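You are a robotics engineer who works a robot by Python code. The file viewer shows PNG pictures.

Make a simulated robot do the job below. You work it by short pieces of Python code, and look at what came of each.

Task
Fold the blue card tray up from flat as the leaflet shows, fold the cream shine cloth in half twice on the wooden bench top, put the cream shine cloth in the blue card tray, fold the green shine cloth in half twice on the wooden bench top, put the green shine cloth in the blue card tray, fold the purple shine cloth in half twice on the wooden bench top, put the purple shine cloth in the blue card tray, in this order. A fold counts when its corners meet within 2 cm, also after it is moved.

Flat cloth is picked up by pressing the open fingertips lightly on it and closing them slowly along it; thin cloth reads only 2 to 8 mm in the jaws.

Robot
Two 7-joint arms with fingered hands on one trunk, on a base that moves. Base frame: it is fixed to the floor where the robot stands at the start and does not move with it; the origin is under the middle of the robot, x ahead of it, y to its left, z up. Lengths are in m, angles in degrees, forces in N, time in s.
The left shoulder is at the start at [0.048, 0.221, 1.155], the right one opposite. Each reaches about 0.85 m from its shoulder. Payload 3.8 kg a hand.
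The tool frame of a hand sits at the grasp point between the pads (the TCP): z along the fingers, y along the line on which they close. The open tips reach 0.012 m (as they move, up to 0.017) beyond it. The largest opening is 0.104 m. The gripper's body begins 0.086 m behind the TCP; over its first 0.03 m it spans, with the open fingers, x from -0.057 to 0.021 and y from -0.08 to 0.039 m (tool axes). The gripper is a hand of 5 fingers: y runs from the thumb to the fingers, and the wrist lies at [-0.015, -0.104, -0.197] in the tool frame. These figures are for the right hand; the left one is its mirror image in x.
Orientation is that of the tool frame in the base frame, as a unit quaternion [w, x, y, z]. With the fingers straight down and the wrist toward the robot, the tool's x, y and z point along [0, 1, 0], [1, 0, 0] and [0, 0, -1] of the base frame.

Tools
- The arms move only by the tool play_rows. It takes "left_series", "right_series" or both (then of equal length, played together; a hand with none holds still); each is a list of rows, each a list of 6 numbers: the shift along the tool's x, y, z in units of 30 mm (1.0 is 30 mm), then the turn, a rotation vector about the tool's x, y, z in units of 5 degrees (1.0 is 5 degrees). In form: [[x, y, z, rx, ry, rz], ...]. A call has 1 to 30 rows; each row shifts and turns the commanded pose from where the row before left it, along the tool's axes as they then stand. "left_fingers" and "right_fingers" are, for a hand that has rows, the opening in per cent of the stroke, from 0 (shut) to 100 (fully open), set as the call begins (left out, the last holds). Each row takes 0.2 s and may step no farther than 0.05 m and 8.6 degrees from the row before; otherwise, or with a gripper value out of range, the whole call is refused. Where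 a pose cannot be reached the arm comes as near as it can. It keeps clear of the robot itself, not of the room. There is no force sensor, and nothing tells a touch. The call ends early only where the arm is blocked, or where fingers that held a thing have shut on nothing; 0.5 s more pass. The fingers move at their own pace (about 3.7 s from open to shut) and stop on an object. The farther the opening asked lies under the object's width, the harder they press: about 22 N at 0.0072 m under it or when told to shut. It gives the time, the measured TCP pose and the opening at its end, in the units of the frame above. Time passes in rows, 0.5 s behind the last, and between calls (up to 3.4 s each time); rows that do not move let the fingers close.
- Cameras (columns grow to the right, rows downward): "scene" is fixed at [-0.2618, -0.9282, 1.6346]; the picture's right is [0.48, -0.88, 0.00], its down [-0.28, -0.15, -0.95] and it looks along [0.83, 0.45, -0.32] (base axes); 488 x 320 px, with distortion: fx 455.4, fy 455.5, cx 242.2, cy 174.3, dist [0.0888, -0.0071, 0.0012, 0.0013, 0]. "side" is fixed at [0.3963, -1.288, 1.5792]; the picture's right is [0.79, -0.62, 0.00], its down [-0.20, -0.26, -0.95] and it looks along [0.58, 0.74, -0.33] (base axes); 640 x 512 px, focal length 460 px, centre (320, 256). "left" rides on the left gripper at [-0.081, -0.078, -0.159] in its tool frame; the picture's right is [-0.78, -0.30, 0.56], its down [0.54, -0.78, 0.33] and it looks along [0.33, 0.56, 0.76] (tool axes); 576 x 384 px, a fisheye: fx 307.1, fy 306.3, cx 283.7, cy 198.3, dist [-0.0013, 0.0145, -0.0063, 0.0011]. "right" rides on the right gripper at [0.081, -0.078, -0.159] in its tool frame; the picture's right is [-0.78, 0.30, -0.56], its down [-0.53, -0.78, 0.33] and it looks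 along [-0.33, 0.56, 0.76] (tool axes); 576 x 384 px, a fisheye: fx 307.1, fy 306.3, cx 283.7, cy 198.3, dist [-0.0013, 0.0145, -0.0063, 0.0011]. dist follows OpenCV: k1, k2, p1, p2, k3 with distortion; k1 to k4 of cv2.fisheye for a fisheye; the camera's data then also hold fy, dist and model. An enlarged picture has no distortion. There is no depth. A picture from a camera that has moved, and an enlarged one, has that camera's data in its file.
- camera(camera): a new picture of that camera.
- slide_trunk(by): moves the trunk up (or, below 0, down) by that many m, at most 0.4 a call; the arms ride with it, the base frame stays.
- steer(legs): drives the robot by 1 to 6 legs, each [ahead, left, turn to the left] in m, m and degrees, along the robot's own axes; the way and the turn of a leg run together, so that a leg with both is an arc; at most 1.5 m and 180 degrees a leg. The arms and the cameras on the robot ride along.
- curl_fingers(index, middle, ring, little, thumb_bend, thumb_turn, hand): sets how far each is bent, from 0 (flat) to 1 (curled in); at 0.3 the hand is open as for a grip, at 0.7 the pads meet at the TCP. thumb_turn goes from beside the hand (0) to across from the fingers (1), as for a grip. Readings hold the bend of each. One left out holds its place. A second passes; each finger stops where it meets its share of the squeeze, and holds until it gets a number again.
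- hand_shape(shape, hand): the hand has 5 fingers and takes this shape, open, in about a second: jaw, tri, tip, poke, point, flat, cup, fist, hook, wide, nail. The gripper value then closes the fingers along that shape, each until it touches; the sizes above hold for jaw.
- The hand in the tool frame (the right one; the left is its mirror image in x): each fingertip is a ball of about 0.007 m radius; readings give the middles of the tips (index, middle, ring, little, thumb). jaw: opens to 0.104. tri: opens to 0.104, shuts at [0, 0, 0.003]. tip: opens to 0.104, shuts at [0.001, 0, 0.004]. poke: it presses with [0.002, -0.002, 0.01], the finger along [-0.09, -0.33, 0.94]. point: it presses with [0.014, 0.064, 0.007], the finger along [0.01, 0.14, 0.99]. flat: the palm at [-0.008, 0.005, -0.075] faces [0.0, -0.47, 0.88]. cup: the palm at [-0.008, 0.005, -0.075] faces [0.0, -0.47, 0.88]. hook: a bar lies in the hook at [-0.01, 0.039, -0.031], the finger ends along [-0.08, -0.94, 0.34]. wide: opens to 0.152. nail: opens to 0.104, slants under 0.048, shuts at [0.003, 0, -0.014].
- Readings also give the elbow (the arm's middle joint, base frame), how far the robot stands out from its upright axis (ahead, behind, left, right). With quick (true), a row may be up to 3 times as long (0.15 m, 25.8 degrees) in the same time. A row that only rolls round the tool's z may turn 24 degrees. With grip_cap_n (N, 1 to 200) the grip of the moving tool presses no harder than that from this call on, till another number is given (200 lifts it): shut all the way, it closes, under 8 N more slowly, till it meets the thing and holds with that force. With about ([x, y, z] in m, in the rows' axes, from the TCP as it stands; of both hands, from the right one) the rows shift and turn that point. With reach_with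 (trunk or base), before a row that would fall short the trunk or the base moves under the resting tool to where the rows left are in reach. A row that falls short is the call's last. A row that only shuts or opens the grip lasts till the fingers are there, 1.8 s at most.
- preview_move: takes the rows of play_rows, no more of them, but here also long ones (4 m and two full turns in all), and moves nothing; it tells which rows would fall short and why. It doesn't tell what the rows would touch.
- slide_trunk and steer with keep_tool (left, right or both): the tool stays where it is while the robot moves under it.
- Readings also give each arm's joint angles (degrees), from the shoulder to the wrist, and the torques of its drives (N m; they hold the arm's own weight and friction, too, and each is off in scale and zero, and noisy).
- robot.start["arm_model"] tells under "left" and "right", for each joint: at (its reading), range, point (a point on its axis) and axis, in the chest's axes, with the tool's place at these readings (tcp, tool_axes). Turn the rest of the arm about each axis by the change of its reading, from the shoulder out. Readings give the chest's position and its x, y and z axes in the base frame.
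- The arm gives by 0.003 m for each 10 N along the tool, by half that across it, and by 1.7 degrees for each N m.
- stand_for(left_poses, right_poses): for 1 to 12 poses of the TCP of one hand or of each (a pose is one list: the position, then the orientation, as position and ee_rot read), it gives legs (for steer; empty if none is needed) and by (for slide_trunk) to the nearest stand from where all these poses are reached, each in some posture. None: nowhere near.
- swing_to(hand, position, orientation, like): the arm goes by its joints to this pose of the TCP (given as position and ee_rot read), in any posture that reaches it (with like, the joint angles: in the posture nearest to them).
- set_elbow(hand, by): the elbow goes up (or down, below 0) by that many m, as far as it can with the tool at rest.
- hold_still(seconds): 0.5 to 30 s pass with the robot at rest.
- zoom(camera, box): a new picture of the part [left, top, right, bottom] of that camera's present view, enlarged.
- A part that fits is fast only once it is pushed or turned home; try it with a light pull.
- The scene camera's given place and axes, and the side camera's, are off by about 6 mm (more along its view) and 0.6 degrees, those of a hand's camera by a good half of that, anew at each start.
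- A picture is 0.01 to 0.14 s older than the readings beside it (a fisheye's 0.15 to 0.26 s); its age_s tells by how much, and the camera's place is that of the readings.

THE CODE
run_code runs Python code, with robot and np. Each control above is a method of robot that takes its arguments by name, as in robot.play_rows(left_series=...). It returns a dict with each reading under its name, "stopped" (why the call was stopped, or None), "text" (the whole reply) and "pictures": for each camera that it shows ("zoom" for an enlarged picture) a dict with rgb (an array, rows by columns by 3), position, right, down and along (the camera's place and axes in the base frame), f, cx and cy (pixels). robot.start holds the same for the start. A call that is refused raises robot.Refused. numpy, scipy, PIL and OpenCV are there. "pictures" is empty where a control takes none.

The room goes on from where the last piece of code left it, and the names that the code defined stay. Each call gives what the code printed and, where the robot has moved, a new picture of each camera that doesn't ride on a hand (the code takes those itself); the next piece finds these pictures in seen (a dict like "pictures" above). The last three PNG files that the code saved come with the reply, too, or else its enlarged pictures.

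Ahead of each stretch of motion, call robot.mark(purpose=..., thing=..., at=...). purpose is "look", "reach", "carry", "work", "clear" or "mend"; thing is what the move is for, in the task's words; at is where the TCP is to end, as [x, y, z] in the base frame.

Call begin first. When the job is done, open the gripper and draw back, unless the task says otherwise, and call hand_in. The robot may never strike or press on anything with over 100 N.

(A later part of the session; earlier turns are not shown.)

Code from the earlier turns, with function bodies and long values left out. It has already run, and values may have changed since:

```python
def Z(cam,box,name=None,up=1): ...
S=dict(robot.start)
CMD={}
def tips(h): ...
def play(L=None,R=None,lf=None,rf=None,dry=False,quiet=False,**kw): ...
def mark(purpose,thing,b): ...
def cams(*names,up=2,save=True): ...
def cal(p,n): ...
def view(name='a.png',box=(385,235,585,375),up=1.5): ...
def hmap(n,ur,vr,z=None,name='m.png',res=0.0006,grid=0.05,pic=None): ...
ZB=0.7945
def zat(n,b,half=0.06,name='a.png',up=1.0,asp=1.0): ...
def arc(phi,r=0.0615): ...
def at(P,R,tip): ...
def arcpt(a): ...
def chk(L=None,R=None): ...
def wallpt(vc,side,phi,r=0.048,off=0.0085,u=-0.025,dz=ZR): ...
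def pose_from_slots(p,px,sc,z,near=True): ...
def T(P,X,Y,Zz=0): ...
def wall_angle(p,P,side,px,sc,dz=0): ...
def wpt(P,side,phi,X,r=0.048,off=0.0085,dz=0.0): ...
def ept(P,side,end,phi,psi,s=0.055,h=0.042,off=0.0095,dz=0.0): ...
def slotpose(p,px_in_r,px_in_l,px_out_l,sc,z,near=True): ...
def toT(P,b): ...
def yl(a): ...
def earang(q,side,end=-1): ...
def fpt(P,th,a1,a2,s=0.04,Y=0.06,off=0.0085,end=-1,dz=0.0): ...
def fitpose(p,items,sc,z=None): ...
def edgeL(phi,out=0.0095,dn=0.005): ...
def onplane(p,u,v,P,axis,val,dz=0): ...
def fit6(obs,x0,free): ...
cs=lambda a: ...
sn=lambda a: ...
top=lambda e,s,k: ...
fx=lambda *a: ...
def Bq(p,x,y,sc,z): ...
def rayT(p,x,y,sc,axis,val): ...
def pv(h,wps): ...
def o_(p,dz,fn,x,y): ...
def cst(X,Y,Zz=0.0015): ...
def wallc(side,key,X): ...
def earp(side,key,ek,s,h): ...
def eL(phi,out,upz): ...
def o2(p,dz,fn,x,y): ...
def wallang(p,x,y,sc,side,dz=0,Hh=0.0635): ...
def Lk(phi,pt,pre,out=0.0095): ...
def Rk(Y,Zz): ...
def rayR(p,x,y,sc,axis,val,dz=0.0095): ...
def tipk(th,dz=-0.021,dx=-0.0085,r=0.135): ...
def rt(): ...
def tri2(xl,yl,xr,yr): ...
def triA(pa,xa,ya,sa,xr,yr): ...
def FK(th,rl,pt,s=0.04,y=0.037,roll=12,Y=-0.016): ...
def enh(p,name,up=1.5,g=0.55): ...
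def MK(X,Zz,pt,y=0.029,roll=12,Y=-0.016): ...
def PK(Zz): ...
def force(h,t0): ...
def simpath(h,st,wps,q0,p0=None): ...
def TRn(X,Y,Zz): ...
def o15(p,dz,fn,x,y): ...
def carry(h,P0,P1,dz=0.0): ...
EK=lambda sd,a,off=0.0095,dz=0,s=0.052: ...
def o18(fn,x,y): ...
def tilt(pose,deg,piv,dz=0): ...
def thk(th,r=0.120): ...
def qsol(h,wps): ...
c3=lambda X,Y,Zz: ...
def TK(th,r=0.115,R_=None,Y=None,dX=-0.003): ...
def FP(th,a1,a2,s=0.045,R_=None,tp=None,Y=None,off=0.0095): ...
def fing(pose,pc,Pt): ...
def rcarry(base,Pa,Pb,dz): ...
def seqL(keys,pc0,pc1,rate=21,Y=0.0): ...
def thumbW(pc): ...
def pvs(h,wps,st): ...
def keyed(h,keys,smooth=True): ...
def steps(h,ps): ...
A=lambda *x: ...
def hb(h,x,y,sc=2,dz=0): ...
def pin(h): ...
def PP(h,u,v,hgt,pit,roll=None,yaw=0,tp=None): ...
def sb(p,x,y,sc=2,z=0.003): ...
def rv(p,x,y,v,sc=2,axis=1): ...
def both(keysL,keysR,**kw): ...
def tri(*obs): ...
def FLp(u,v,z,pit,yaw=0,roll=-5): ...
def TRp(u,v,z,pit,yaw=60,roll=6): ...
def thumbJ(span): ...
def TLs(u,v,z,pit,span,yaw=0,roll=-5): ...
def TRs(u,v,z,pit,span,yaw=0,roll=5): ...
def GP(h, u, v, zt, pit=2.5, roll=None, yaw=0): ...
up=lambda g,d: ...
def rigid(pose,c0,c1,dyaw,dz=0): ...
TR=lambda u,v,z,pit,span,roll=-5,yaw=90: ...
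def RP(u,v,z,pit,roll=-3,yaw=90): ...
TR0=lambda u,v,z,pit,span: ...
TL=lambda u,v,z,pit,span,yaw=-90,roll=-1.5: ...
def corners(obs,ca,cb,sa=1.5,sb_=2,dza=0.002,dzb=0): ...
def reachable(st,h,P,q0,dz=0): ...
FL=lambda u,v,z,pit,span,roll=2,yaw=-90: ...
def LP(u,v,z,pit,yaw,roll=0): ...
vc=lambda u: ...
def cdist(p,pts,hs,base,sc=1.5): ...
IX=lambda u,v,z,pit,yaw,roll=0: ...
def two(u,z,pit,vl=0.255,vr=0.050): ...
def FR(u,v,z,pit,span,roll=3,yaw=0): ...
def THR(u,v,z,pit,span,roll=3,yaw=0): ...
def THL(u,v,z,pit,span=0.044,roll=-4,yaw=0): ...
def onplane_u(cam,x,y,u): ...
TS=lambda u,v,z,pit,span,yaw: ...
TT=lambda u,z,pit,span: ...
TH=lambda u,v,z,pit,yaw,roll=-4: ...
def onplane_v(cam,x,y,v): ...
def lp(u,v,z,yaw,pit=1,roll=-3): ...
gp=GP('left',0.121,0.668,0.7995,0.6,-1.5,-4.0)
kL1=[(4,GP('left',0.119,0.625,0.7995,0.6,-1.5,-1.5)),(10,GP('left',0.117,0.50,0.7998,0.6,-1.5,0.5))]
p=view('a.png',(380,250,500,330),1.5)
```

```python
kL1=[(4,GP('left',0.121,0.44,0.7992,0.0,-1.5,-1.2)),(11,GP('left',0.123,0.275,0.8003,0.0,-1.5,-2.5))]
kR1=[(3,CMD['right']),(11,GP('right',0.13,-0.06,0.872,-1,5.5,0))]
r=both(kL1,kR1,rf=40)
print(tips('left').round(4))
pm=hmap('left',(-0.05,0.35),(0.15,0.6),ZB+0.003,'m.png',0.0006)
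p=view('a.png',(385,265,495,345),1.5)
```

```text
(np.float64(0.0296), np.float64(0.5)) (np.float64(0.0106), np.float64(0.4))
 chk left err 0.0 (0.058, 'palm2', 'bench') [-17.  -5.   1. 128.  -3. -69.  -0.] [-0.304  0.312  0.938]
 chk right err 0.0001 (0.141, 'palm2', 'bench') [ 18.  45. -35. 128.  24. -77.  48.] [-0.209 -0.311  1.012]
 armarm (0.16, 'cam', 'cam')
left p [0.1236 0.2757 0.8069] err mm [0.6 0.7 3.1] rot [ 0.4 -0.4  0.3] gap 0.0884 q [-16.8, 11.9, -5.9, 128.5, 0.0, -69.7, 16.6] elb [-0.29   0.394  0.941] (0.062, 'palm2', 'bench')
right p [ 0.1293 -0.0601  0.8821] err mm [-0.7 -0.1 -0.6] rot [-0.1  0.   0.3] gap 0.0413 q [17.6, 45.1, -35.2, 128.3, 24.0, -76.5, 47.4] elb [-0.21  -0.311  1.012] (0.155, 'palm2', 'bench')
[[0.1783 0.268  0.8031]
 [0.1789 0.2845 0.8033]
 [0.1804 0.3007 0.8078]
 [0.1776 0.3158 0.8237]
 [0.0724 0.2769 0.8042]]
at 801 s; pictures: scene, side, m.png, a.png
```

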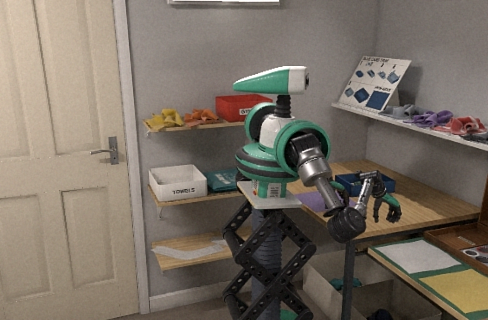

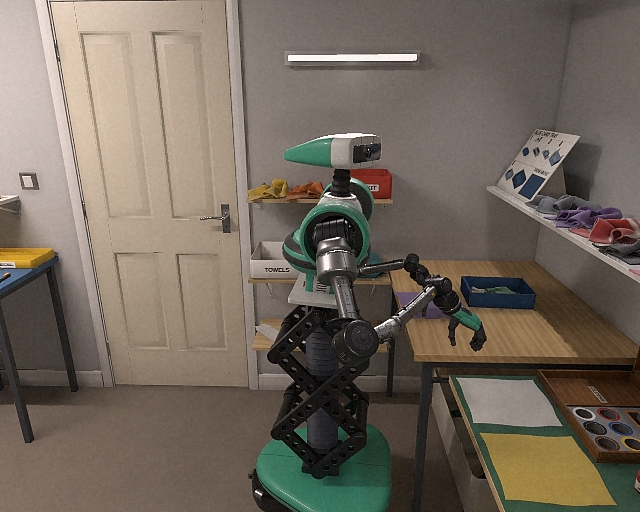

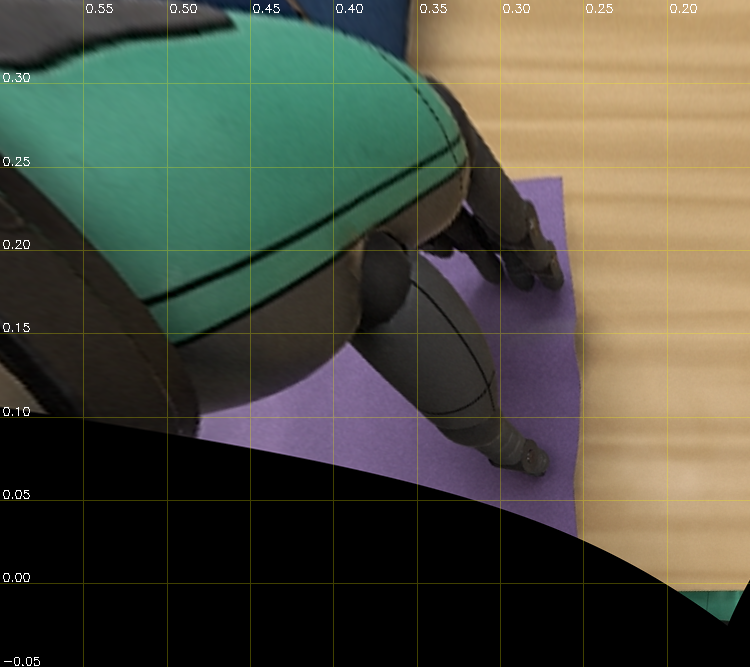

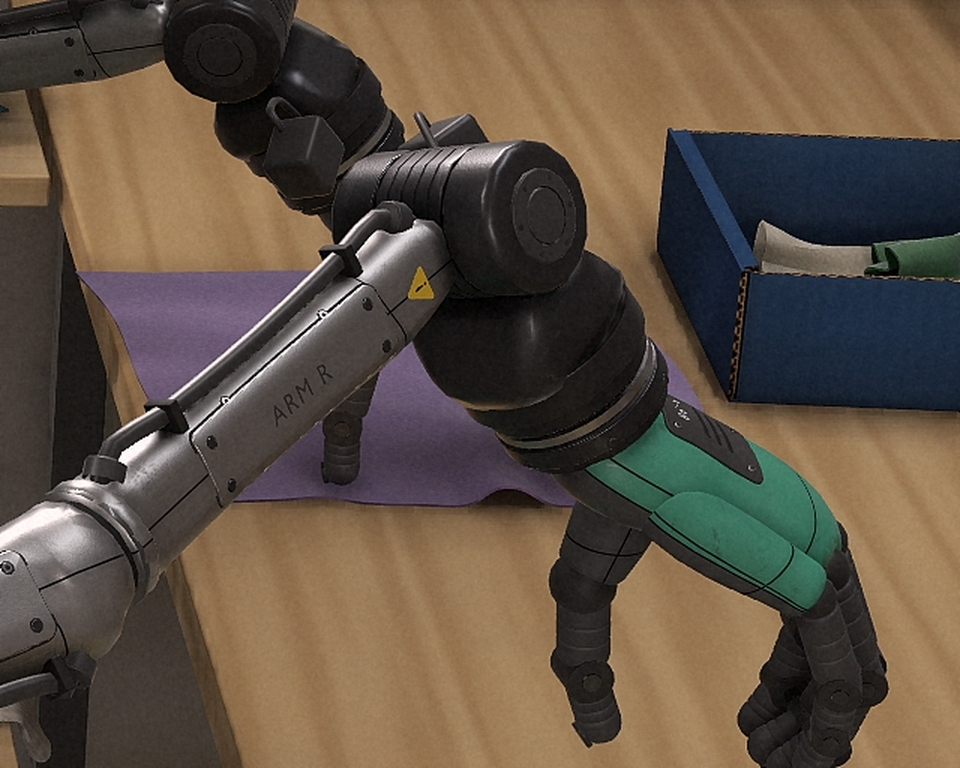

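```python
kL1=[(6,GP('left',0.128,0.15,0.8015,0.0,-1.5,-3.5)),(12,GP('left',0.142,0.050,0.8025,0.0,-1.5,-4.5))]
kR1=[(12,GP('right',0.135,-0.175,0.86,0.8,5.5,0))]
r=both(kL1,kR1)
print(tips('left').round(4))
pm=hmap('left',(-0.05,0.35),(-0.05,0.4),ZB+0.004,'m.png',0.0006)
p=view('a.png',(395,285,505,365),1.5)
pc=cal(Z('scene',[305,185,395,245],'c.png',2),'scene')
```

```text
(np.float64(0.0247), np.float64(0.2)) (np.float64(0.0127), np.float64(0.2))
 chk left err 0.0 (0.059, 'palm2', 'bench') [ -0. -10. -32. 106. -28. -74.  30.] [-0.224  0.263  0.933]
 chk right err 0.0001 (0.157, 'palm2', 'bench') [  6.  64. -21. 124.  38. -56.  41.] [-0.259 -0.369  1.081]
 armarm (0.058, 'cam', 'cam')
left p [0.1424 0.05   0.8093] err mm [ 0.4 -0.   3.3] rot [-0.  -0.9  0.3] gap 0.0878 q [19.1, 11.7, -52.0, 106.3, -10.9, -83.0, 55.3] elb [-0.125  0.357  0.943] (0.065, 'palm2', 'bench')
right p [ 0.1338 -0.1757  0.8706] err mm [-1.2 -0.7 -0.1] rot [-0.2  0.  -0.1] gap 0.0413 q [5.4, 64.2, -21.2, 124.0, 38.2, -56.2, 41.7] elb [-0.259 -0.37   1.083] (0.187, 'palm2', 'side')
[[0.1968 0.0404 0.806 ]
 [0.198  0.0568 0.8061]
 [0.2    0.0731 0.8105]
 [0.1976 0.0884 0.8262]
 [0.0899 0.0524 0.8058]]
at 807 s; pictures: scene, side, m.png, a.png, c.png
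```

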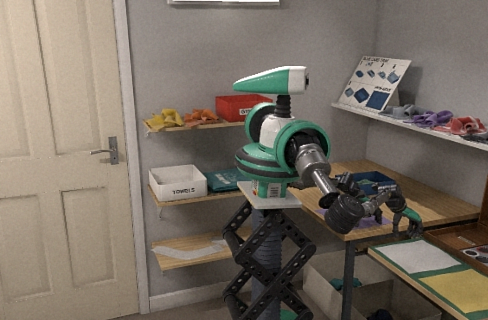

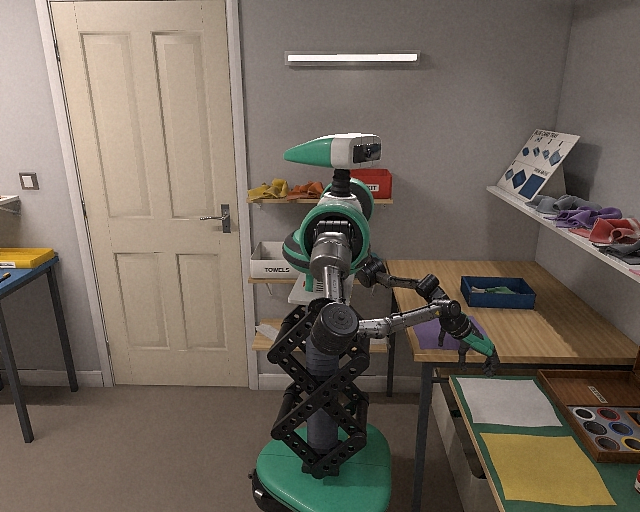

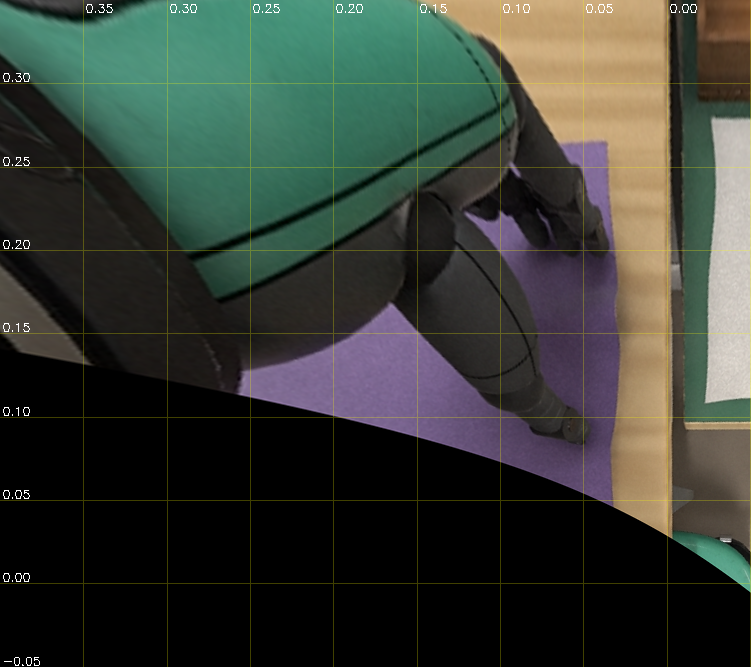

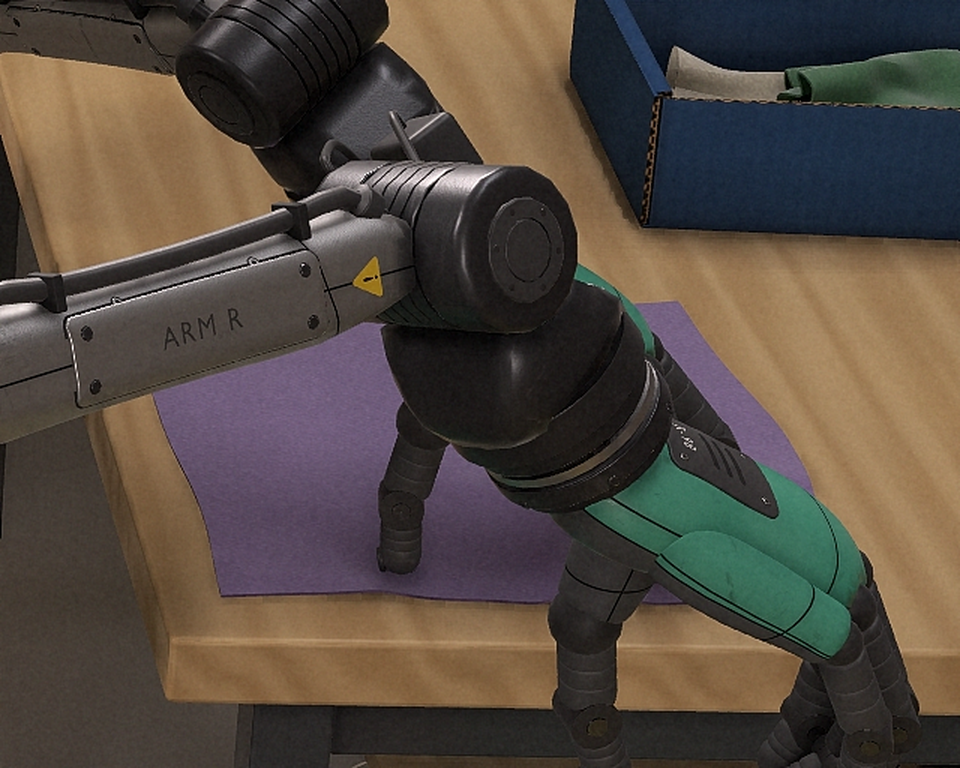

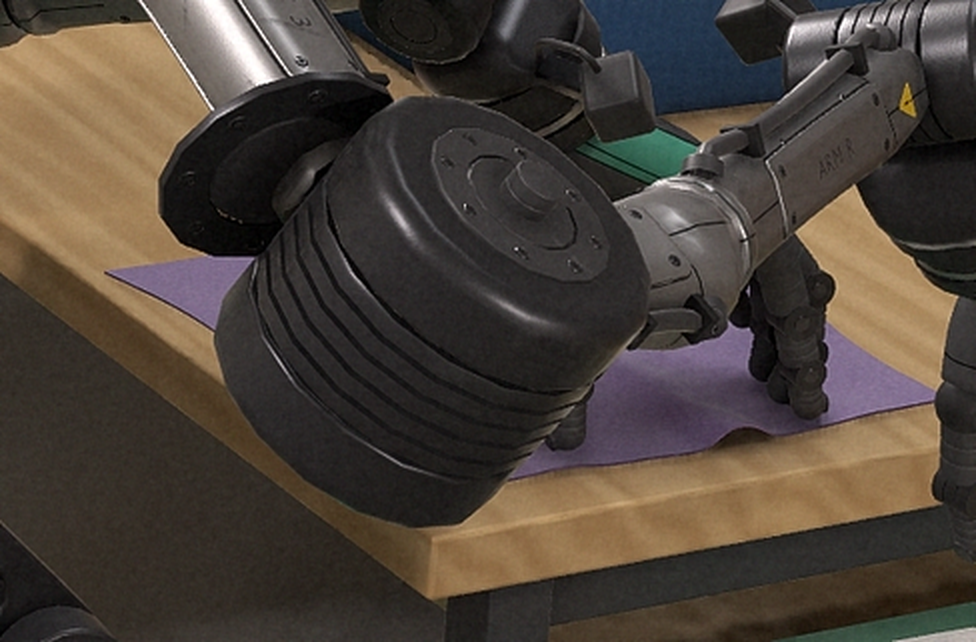

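```python
print('NR',sb(p,220,596,1.5,0.001),'FL',sb(p,678,302,1.5,0.001),'NL',sb(pc,105,272,2,0.001),'FR',sb(pc,938,401,2,0.001),'bench corner',sb(p,172,640,1.5,0),sb(pc,430,535,2,0))
gl=GP('left',0.126,0.256,0.824,0.8);gr=GP('right',0.132,0.052,0.824,0.8,6)
mark('reach','purple shine cloth',gl[0])
kL1=[(3,GP('left',0.141,0.054,0.818,0.3,-2,-4)),(8,GP('left',0.133,0.165,0.838,0.8,-4.5,-1.5)),(14,gl),(16,gl)]
kR1=[(3,CMD['right']),(9,GP('right',0.134,-0.055,0.85,0.8,6)),(16,gr)]
Lp=keyed('left',kL1);Rp=keyed('right',kR1);print(steps('left',Lp),steps('right',Rp))
if chk(L=Lp,R=Rp):
    play(L=Lp[:3],R=Rp[:3],quiet=True)
    play(L=Lp[3:],R=Rp[3:],lf=26,rf=38)
print(tips('left').round(4),tips('right').round(4))
hmap('left',(-0.02,0.30),(-0.02,0.32),ZB+0.005,'m2.png',0.0004,0.02)
hmap('right',(-0.02,0.30),(-0.02,0.32),ZB+0.0115,'m3.png',0.0004,0.02)
p=view('a.png',(395,285,505,365),1.5)
```

```text
NR [0.0212 0.0362 0.7955] FL [0.2615 0.2919 0.7955] NL [0.0109 0.2857 0.7955] FR [0.2654 0.042  0.7955] bench corner [-0.0015  0.0055  0.7945] [0.002  0.0095 0.7945]
(np.float64(0.0285), np.float64(0.9)) (np.float64(0.0266), np.float64(0.1))
 chk left err 0.0001 (0.065, 'palm2', 'bench') [ -4.  46. -26. 131.   9. -69.  55.] [-0.205  0.531  1.005]
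 chk right err 0.0001 (0.088, 'palm2', 'bench') [ 19.  26. -49. 118.   4. -78.  53.] [-0.187 -0.227  0.962]
 armarm (0.021, 'cam', 'cam')
left p [0.1256 0.2557 0.8272] err mm [-0.4 -0.3 -0.3] rot [ 0.1  0.1 -0.4] gap 0.0393 q [-4.2, 45.8, -25.2, 130.7, 9.3, -69.3, 54.6] elb [-0.206  0.529  1.005] (0.081, 'palm2', 'bench')
right p [0.1317 0.0518 0.8344] err mm [-0.3 -0.2 -0.3] rot [-0.   0.1  0.1] gap 0.0406 q [18.9, 26.2, -49.1, 118.5, 3.6, -77.9, 52.4] elb [-0.187 -0.227  0.961] (0.087, 'palm2', 'bench')
[[0.1513 0.249  0.8239]
 [0.1525 0.266  0.8227]
 [0.1524 0.2823 0.8243]
 [0.1551 0.2995 0.8354]
 [0.0979 0.2552 0.8241]] [[0.1588 0.0584 0.8316]
 [0.1586 0.0421 0.8295]
 [0.1598 0.0252 0.8313]
 [0.1625 0.0089 0.8423]
 [0.103  0.0521 0.8313]]
at 811 s; pictures: scene, side, m2.png, m3.png, a.png
```

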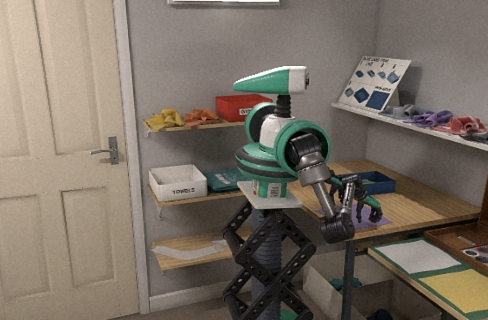

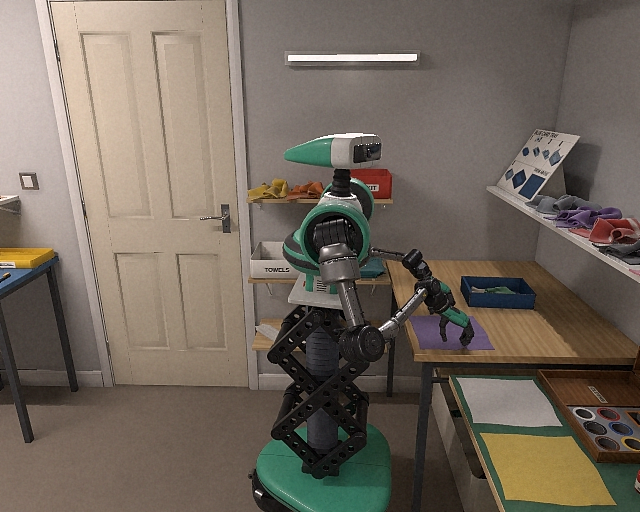

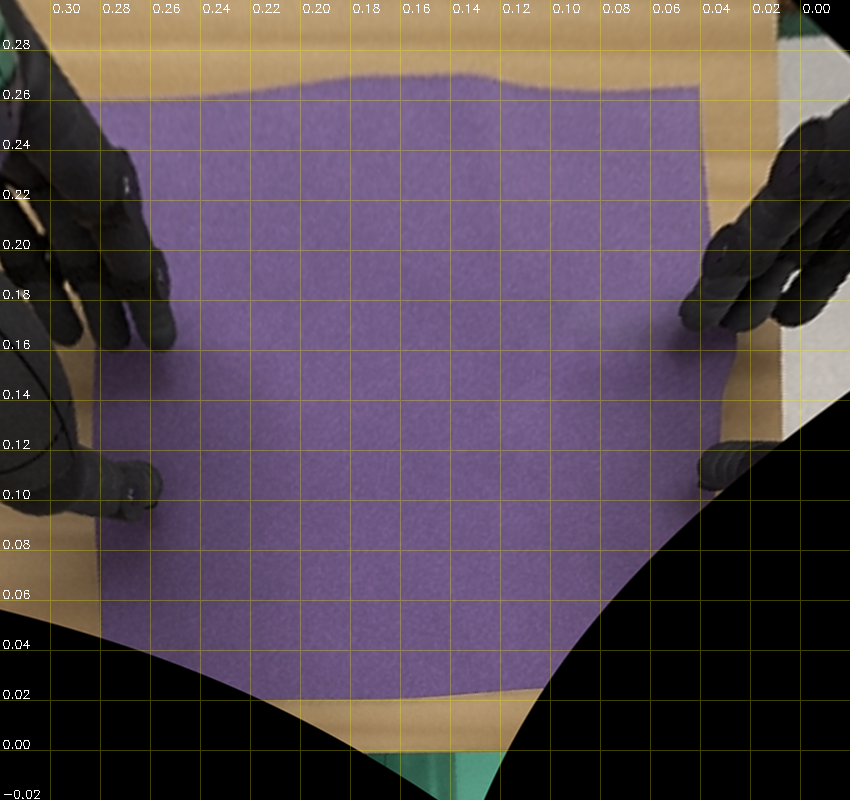

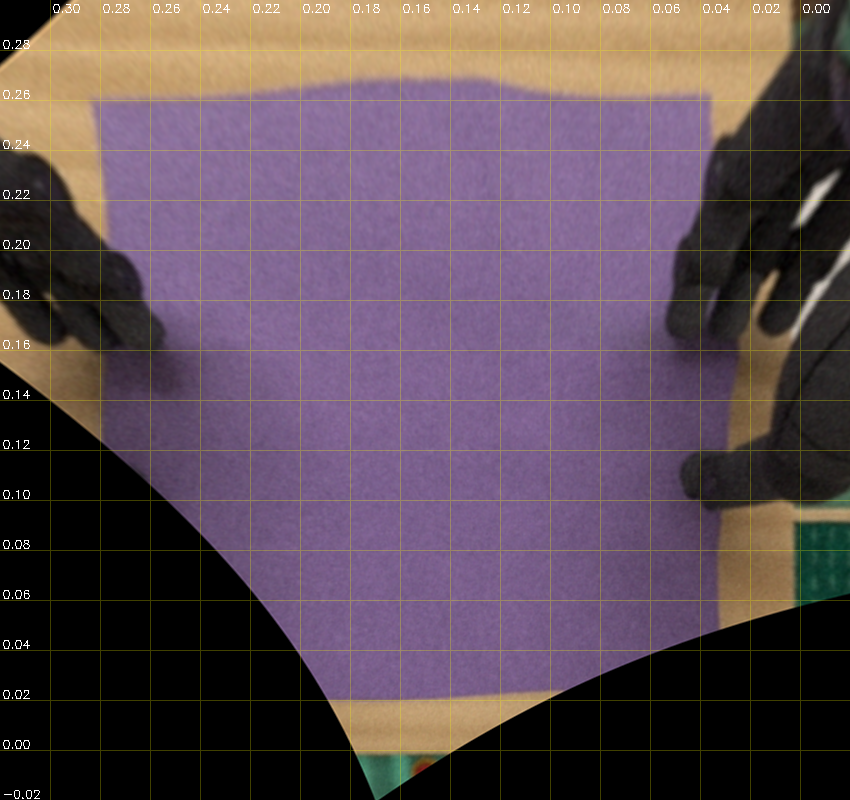

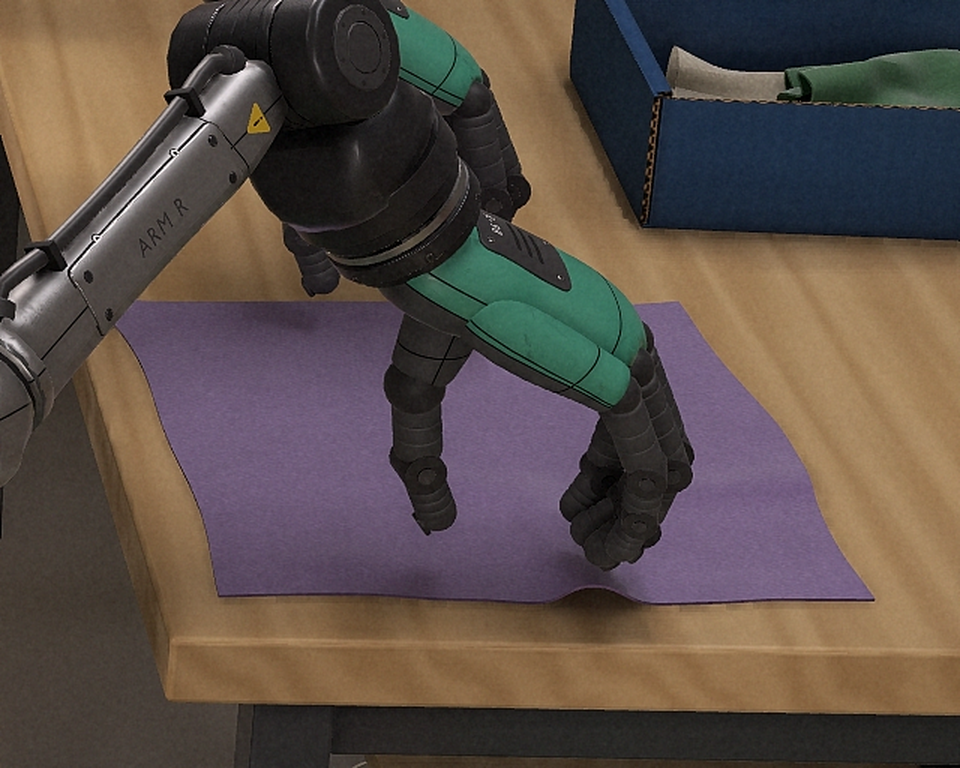

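```python
gl=GP('left',0.1315,0.258,0.803,0.8);gr=GP('right',0.1395,0.053,0.8046,0.8,6)
mark('reach','purple shine cloth',gl[0])
r=both([(3,up(gl,0.008)),(6,gl)],[(3,up(gr,0.008)),(6,gr)])
print(tips('left').round(4),tips('right').round(4))
p=view('a.png',(425,310,495,360),1.5)
hp=cams('left','right',up=1.5)
```

```text
(np.float64(0.0057), np.float64(0.0)) (np.float64(0.0055), np.float64(0.0))
 chk left err 0.0001 (0.06, 'palm2', 'bench') [ -4.  45. -26. 127.   8. -66.  55.] [-0.208  0.525  1.   ]
 chk right err 0.0001 (0.069, 'palm2', 'bench') [ 19.  25. -50. 115.   3. -74.  53.] [-0.187 -0.223  0.96 ]
 armarm (0.022, 'cam', 'cam')
left p [0.1318 0.2577 0.8096] err mm [ 0.3 -0.3  3.1] rot [ 0.1 -0.  -0.4] gap 0.0399 q [-3.5, 45.4, -26.7, 127.2, 8.5, -66.2, 54.9] elb [-0.205  0.528  1.003] (0.063, 'palm2', 'bench')
right p [0.14   0.0534 0.8179] err mm [0.5 0.4 2.6] rot [ 0.1 -0.5  0.2] gap 0.0403 q [18.8, 25.4, -49.5, 114.9, 2.6, -74.4, 52.5] elb [-0.188 -0.223  0.959] (0.071, 'palm2', 'bench')
[[0.1575 0.2511 0.8064]
 [0.158  0.2683 0.8063]
 [0.1586 0.2843 0.8067]
 [0.1612 0.3015 0.8178]
 [0.1041 0.2572 0.8065]] [[0.1671 0.06   0.8154]
 [0.1658 0.0432 0.8136]
 [0.1683 0.0268 0.815 ]
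 [0.1709 0.0104 0.826 ]
 [0.1114 0.0536 0.8145]]
at 813 s; pictures: scene, side, a.png, h.png
```

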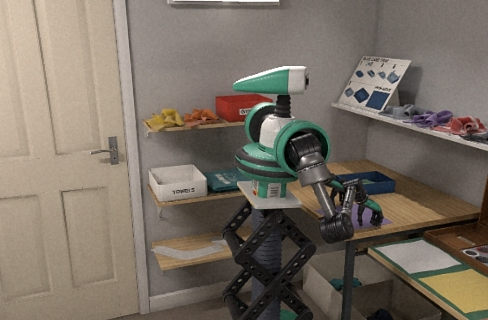

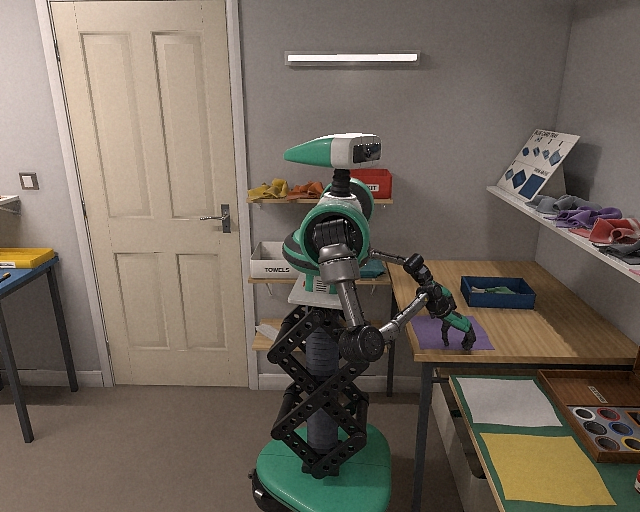

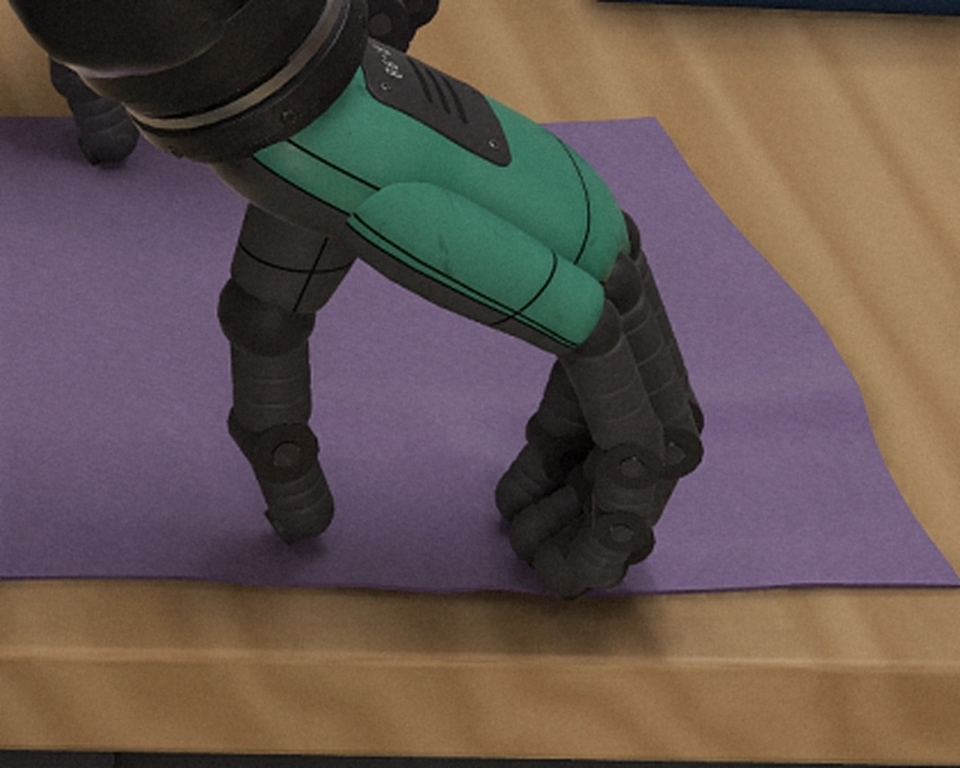

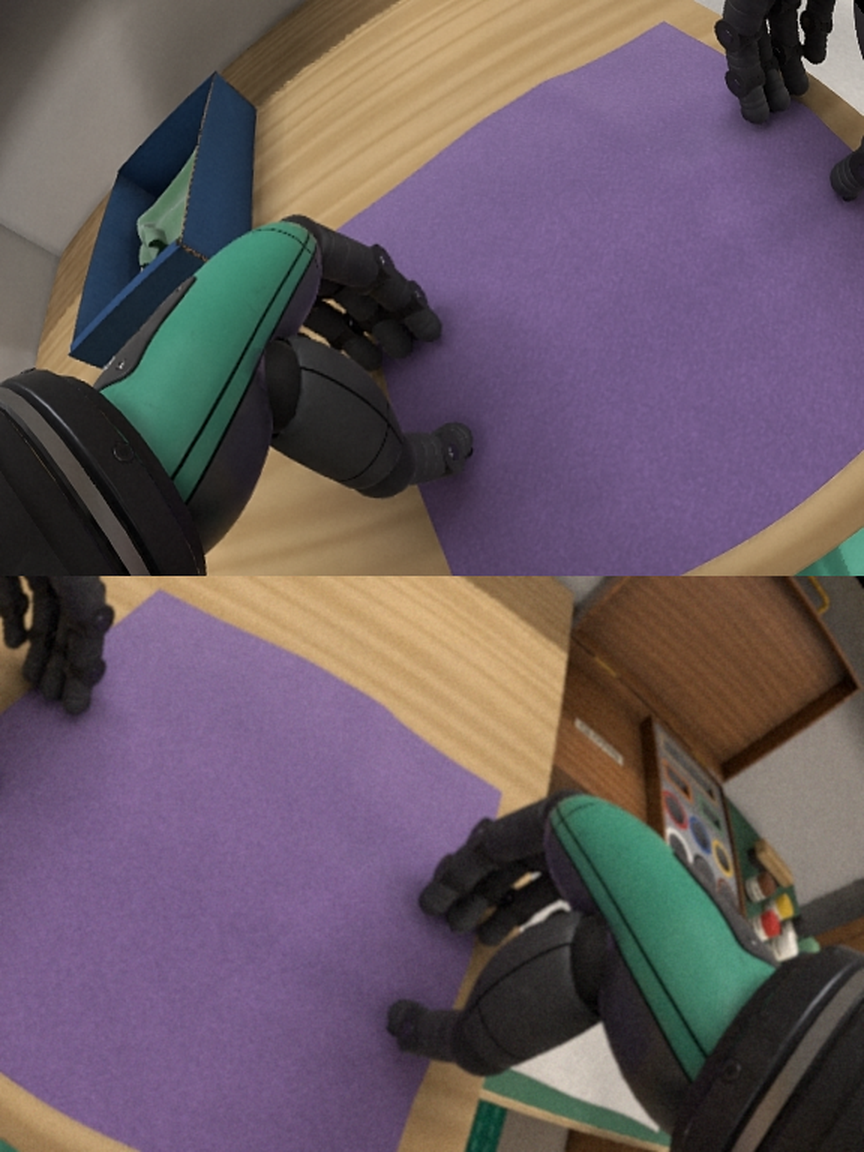

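```python
mark('work','purple shine cloth',gl[0])
r=play(L=[gl]*8,R=[gr]*8,lf=0,rf=0)
print(S['left_fingertips'],S['right_fingertips'])
p=view('a.png',(425,310,495,360),1.5)
hp=cams('left','right',up=1.5)
pc=cal(Z('scene',[345,208,395,240],'c.png',2),'scene')
```

```text
left p [0.1312 0.2572 0.8105] err mm [-0.3 -0.8  4. ] rot [-0.  -0.2  0.1] gap 0.0 q [-3.8, 45.3, -26.6, 127.5, 8.0, -66.3, 55.3] elb [-0.205  0.527  1.002] (0.064, 'palm2', 'bench')
right p [0.1393 0.0526 0.8169] err mm [-0.2 -0.4  1.6] rot [ 0.  -0.3  0. ] gap 0.0 q [18.8, 25.5, -49.5, 114.9, 2.7, -74.4, 52.5] elb [-0.188 -0.223  0.959] (0.07, 'palm2', 'bench')
[[-0.0076, 0.0008, 0.0042], [0.0117, -0.0004, 0.003], [0.0259, -0.0003, -0.0003], [0.0431, 0.0018, -0.0124], [-0.0002, -0.0091, 0.0016]] [[0.0069, 0.0047, 0.0054], [-0.0106, -0.0005, 0.0037], [-0.0273, -0.0006, 0.0002], [-0.0428, 0.0013, -0.0125], [-0.0011, 0.0, 0.0013]]
at 818 s; pictures: scene, side, a.png, h.png, c.png
```

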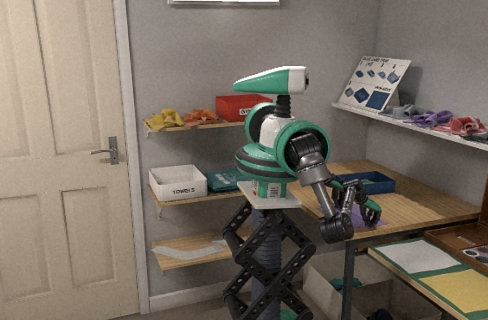

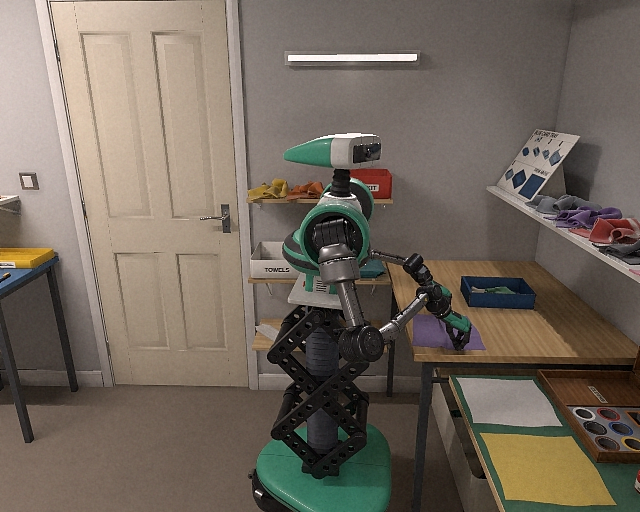

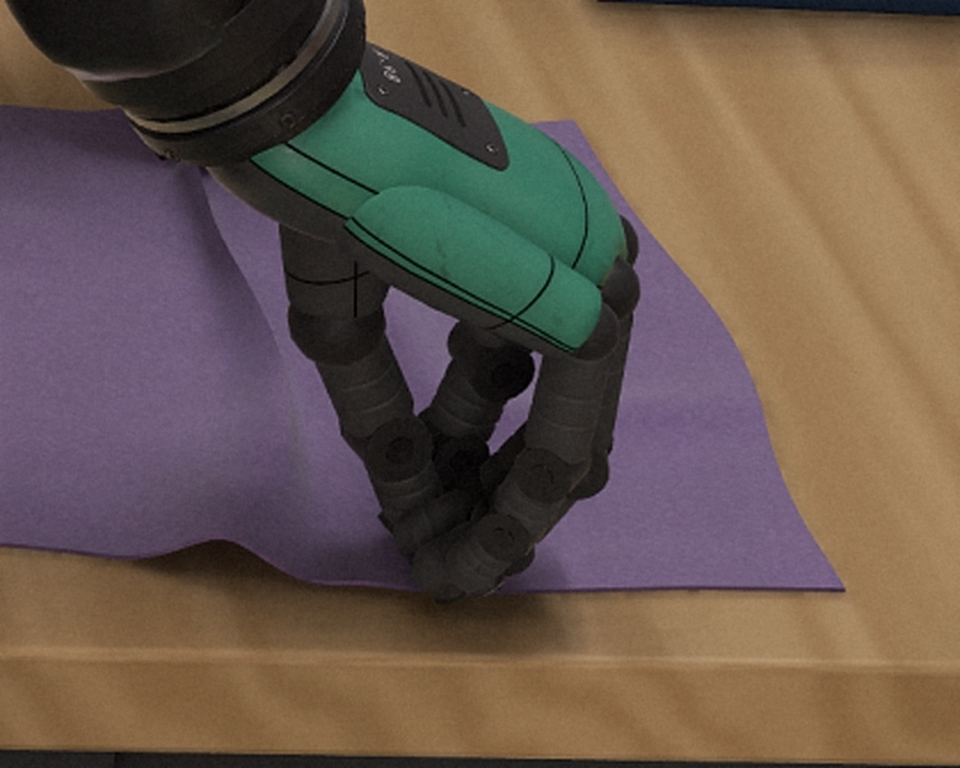

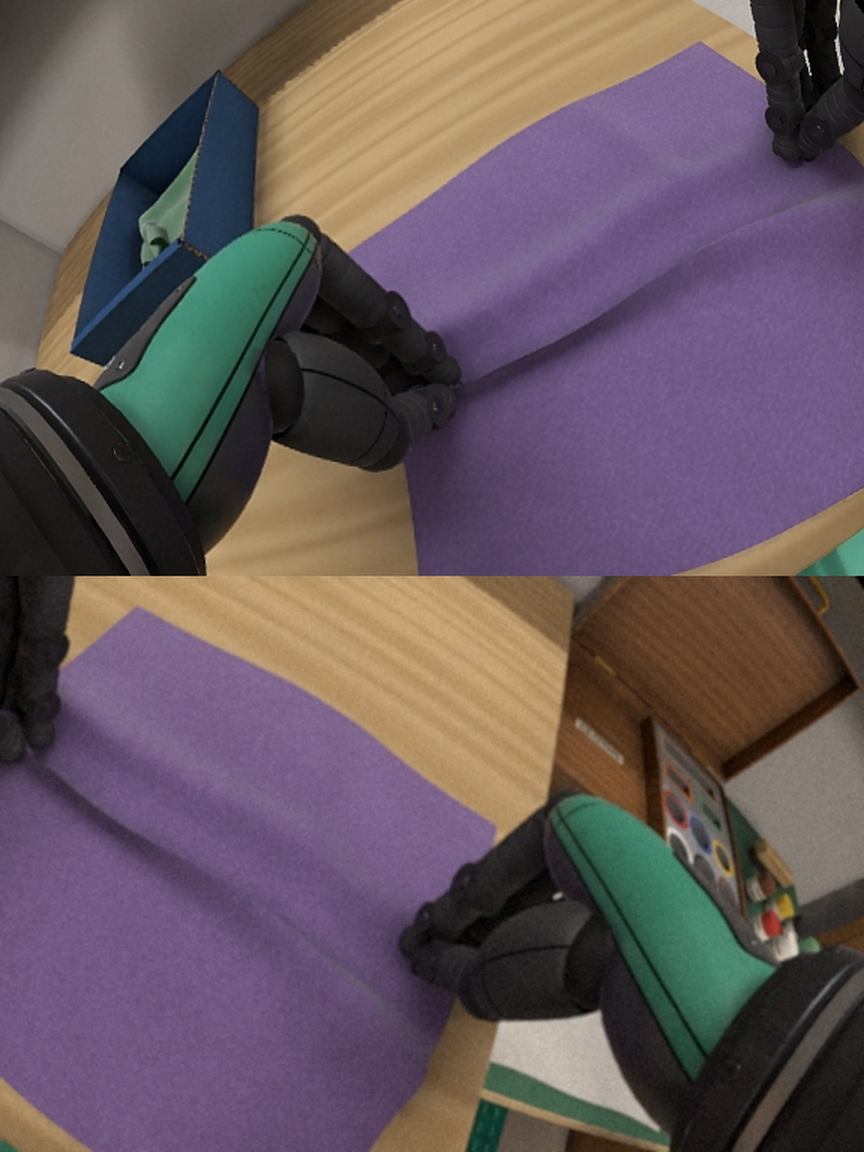

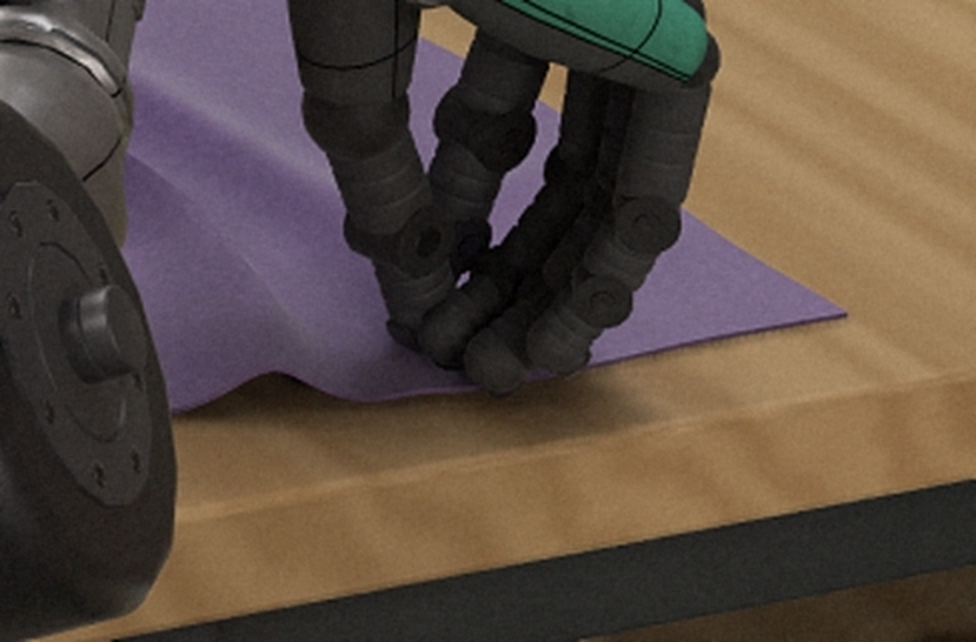

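```python
p1=zat('right',A(0.13,0.26,0.805),0.04,'a.png',1.2)
hmap('left',(-0.02,0.30),(-0.02,0.32),ZB+0.005,'m2.png',0.0004,0.02)
p=view('c.png',(395,300,495,360),1.5)
print(tips('left').round(4),tips('right').round(4))
```

```text
[[0.1321 0.2493 0.8071]
 [0.1309 0.2686 0.8064]
 [0.1309 0.283  0.8083]
 [0.1328 0.3013 0.8187]
 [0.1222 0.2569 0.8088]] [[0.1441 0.0601 0.8123]
 [0.1389 0.0425 0.8121]
 [0.1388 0.0255 0.8138]
 [0.1405 0.0087 0.8249]
 [0.1393 0.0517 0.8155]]
at 821 s; pictures: a.png, m2.png, c.png
```

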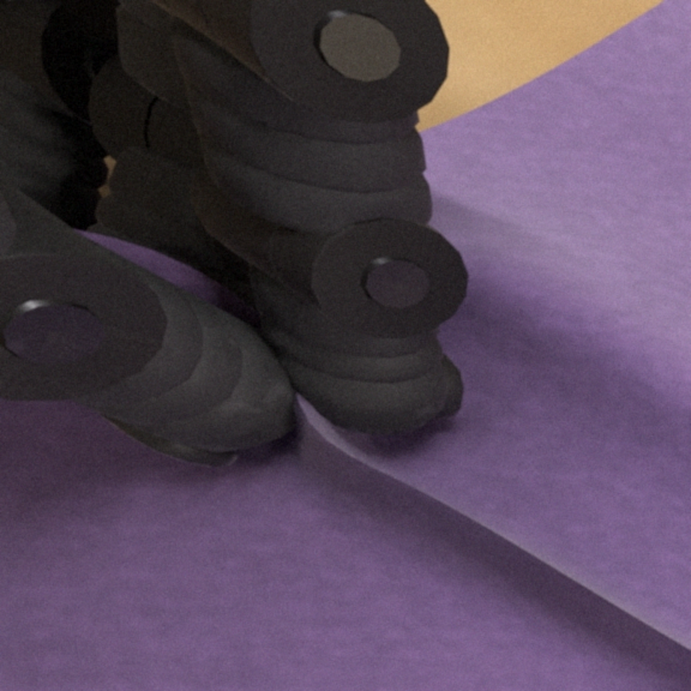

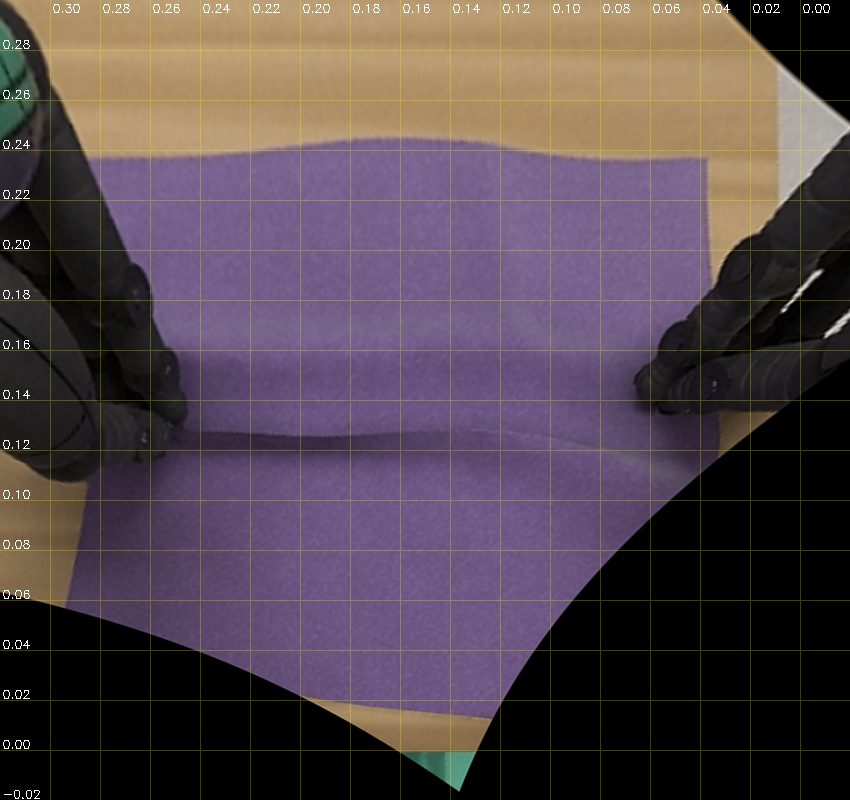

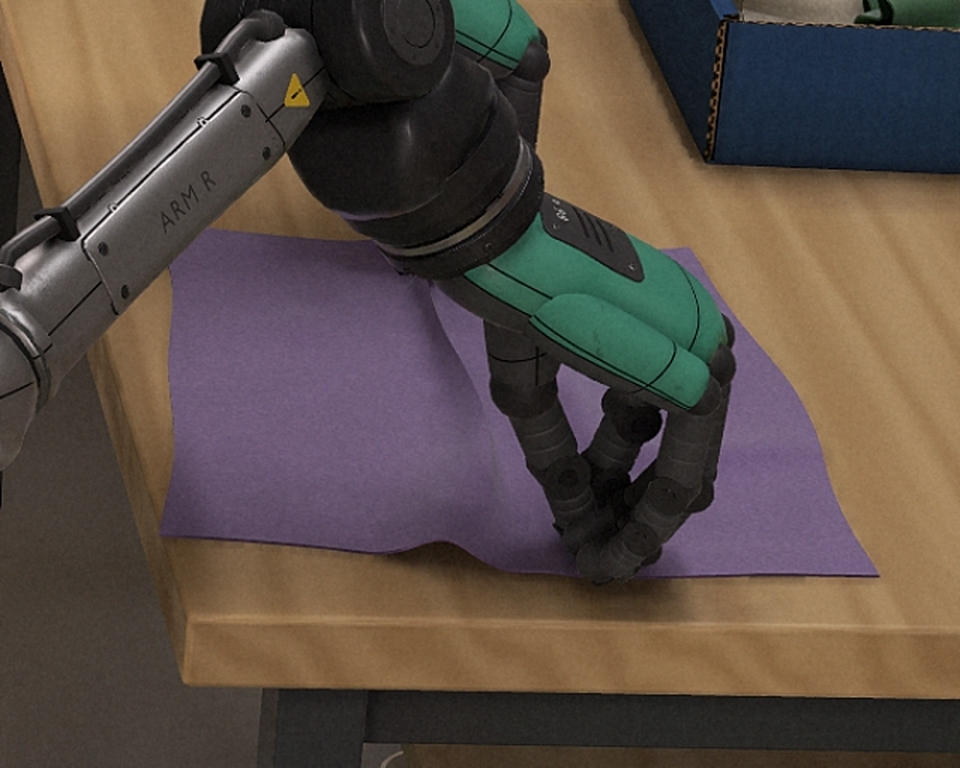

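```python
mark('mend','purple shine cloth',gr[0])
gr1=GP('right',0.1395,0.053,0.804,0.8,6)
r=play(R=[gr1]*7,rf=38)
print(tips('right').round(4))
hmap('left',(-0.02,0.30),(-0.02,0.32),ZB+0.005,'m2.png',0.0004,0.02)
hmap('right',(-0.02,0.30),(-0.02,0.32),ZB+0.0105,'m3.png',0.0004,0.02)
p=view('c.png',(395,300,495,360),1.5)
```

```text
right p [0.1403 0.0528 0.8172] err mm [ 0.8 -0.2  2.5] rot [ 0.1 -0.6  0.2] gap 0.0399 q [18.8, 25.5, -49.6, 114.9, 2.4, -74.2, 52.6] elb [-0.188 -0.223  0.959] (0.071, 'palm2', 'bench')
[[0.1675 0.0594 0.8148]
 [0.165  0.0423 0.8122]
 [0.1676 0.0265 0.8139]
 [0.1697 0.008  0.8264]
 [0.1112 0.0532 0.8133]]
at 824 s; pictures: scene, side, m2.png, m3.png, c.png
```

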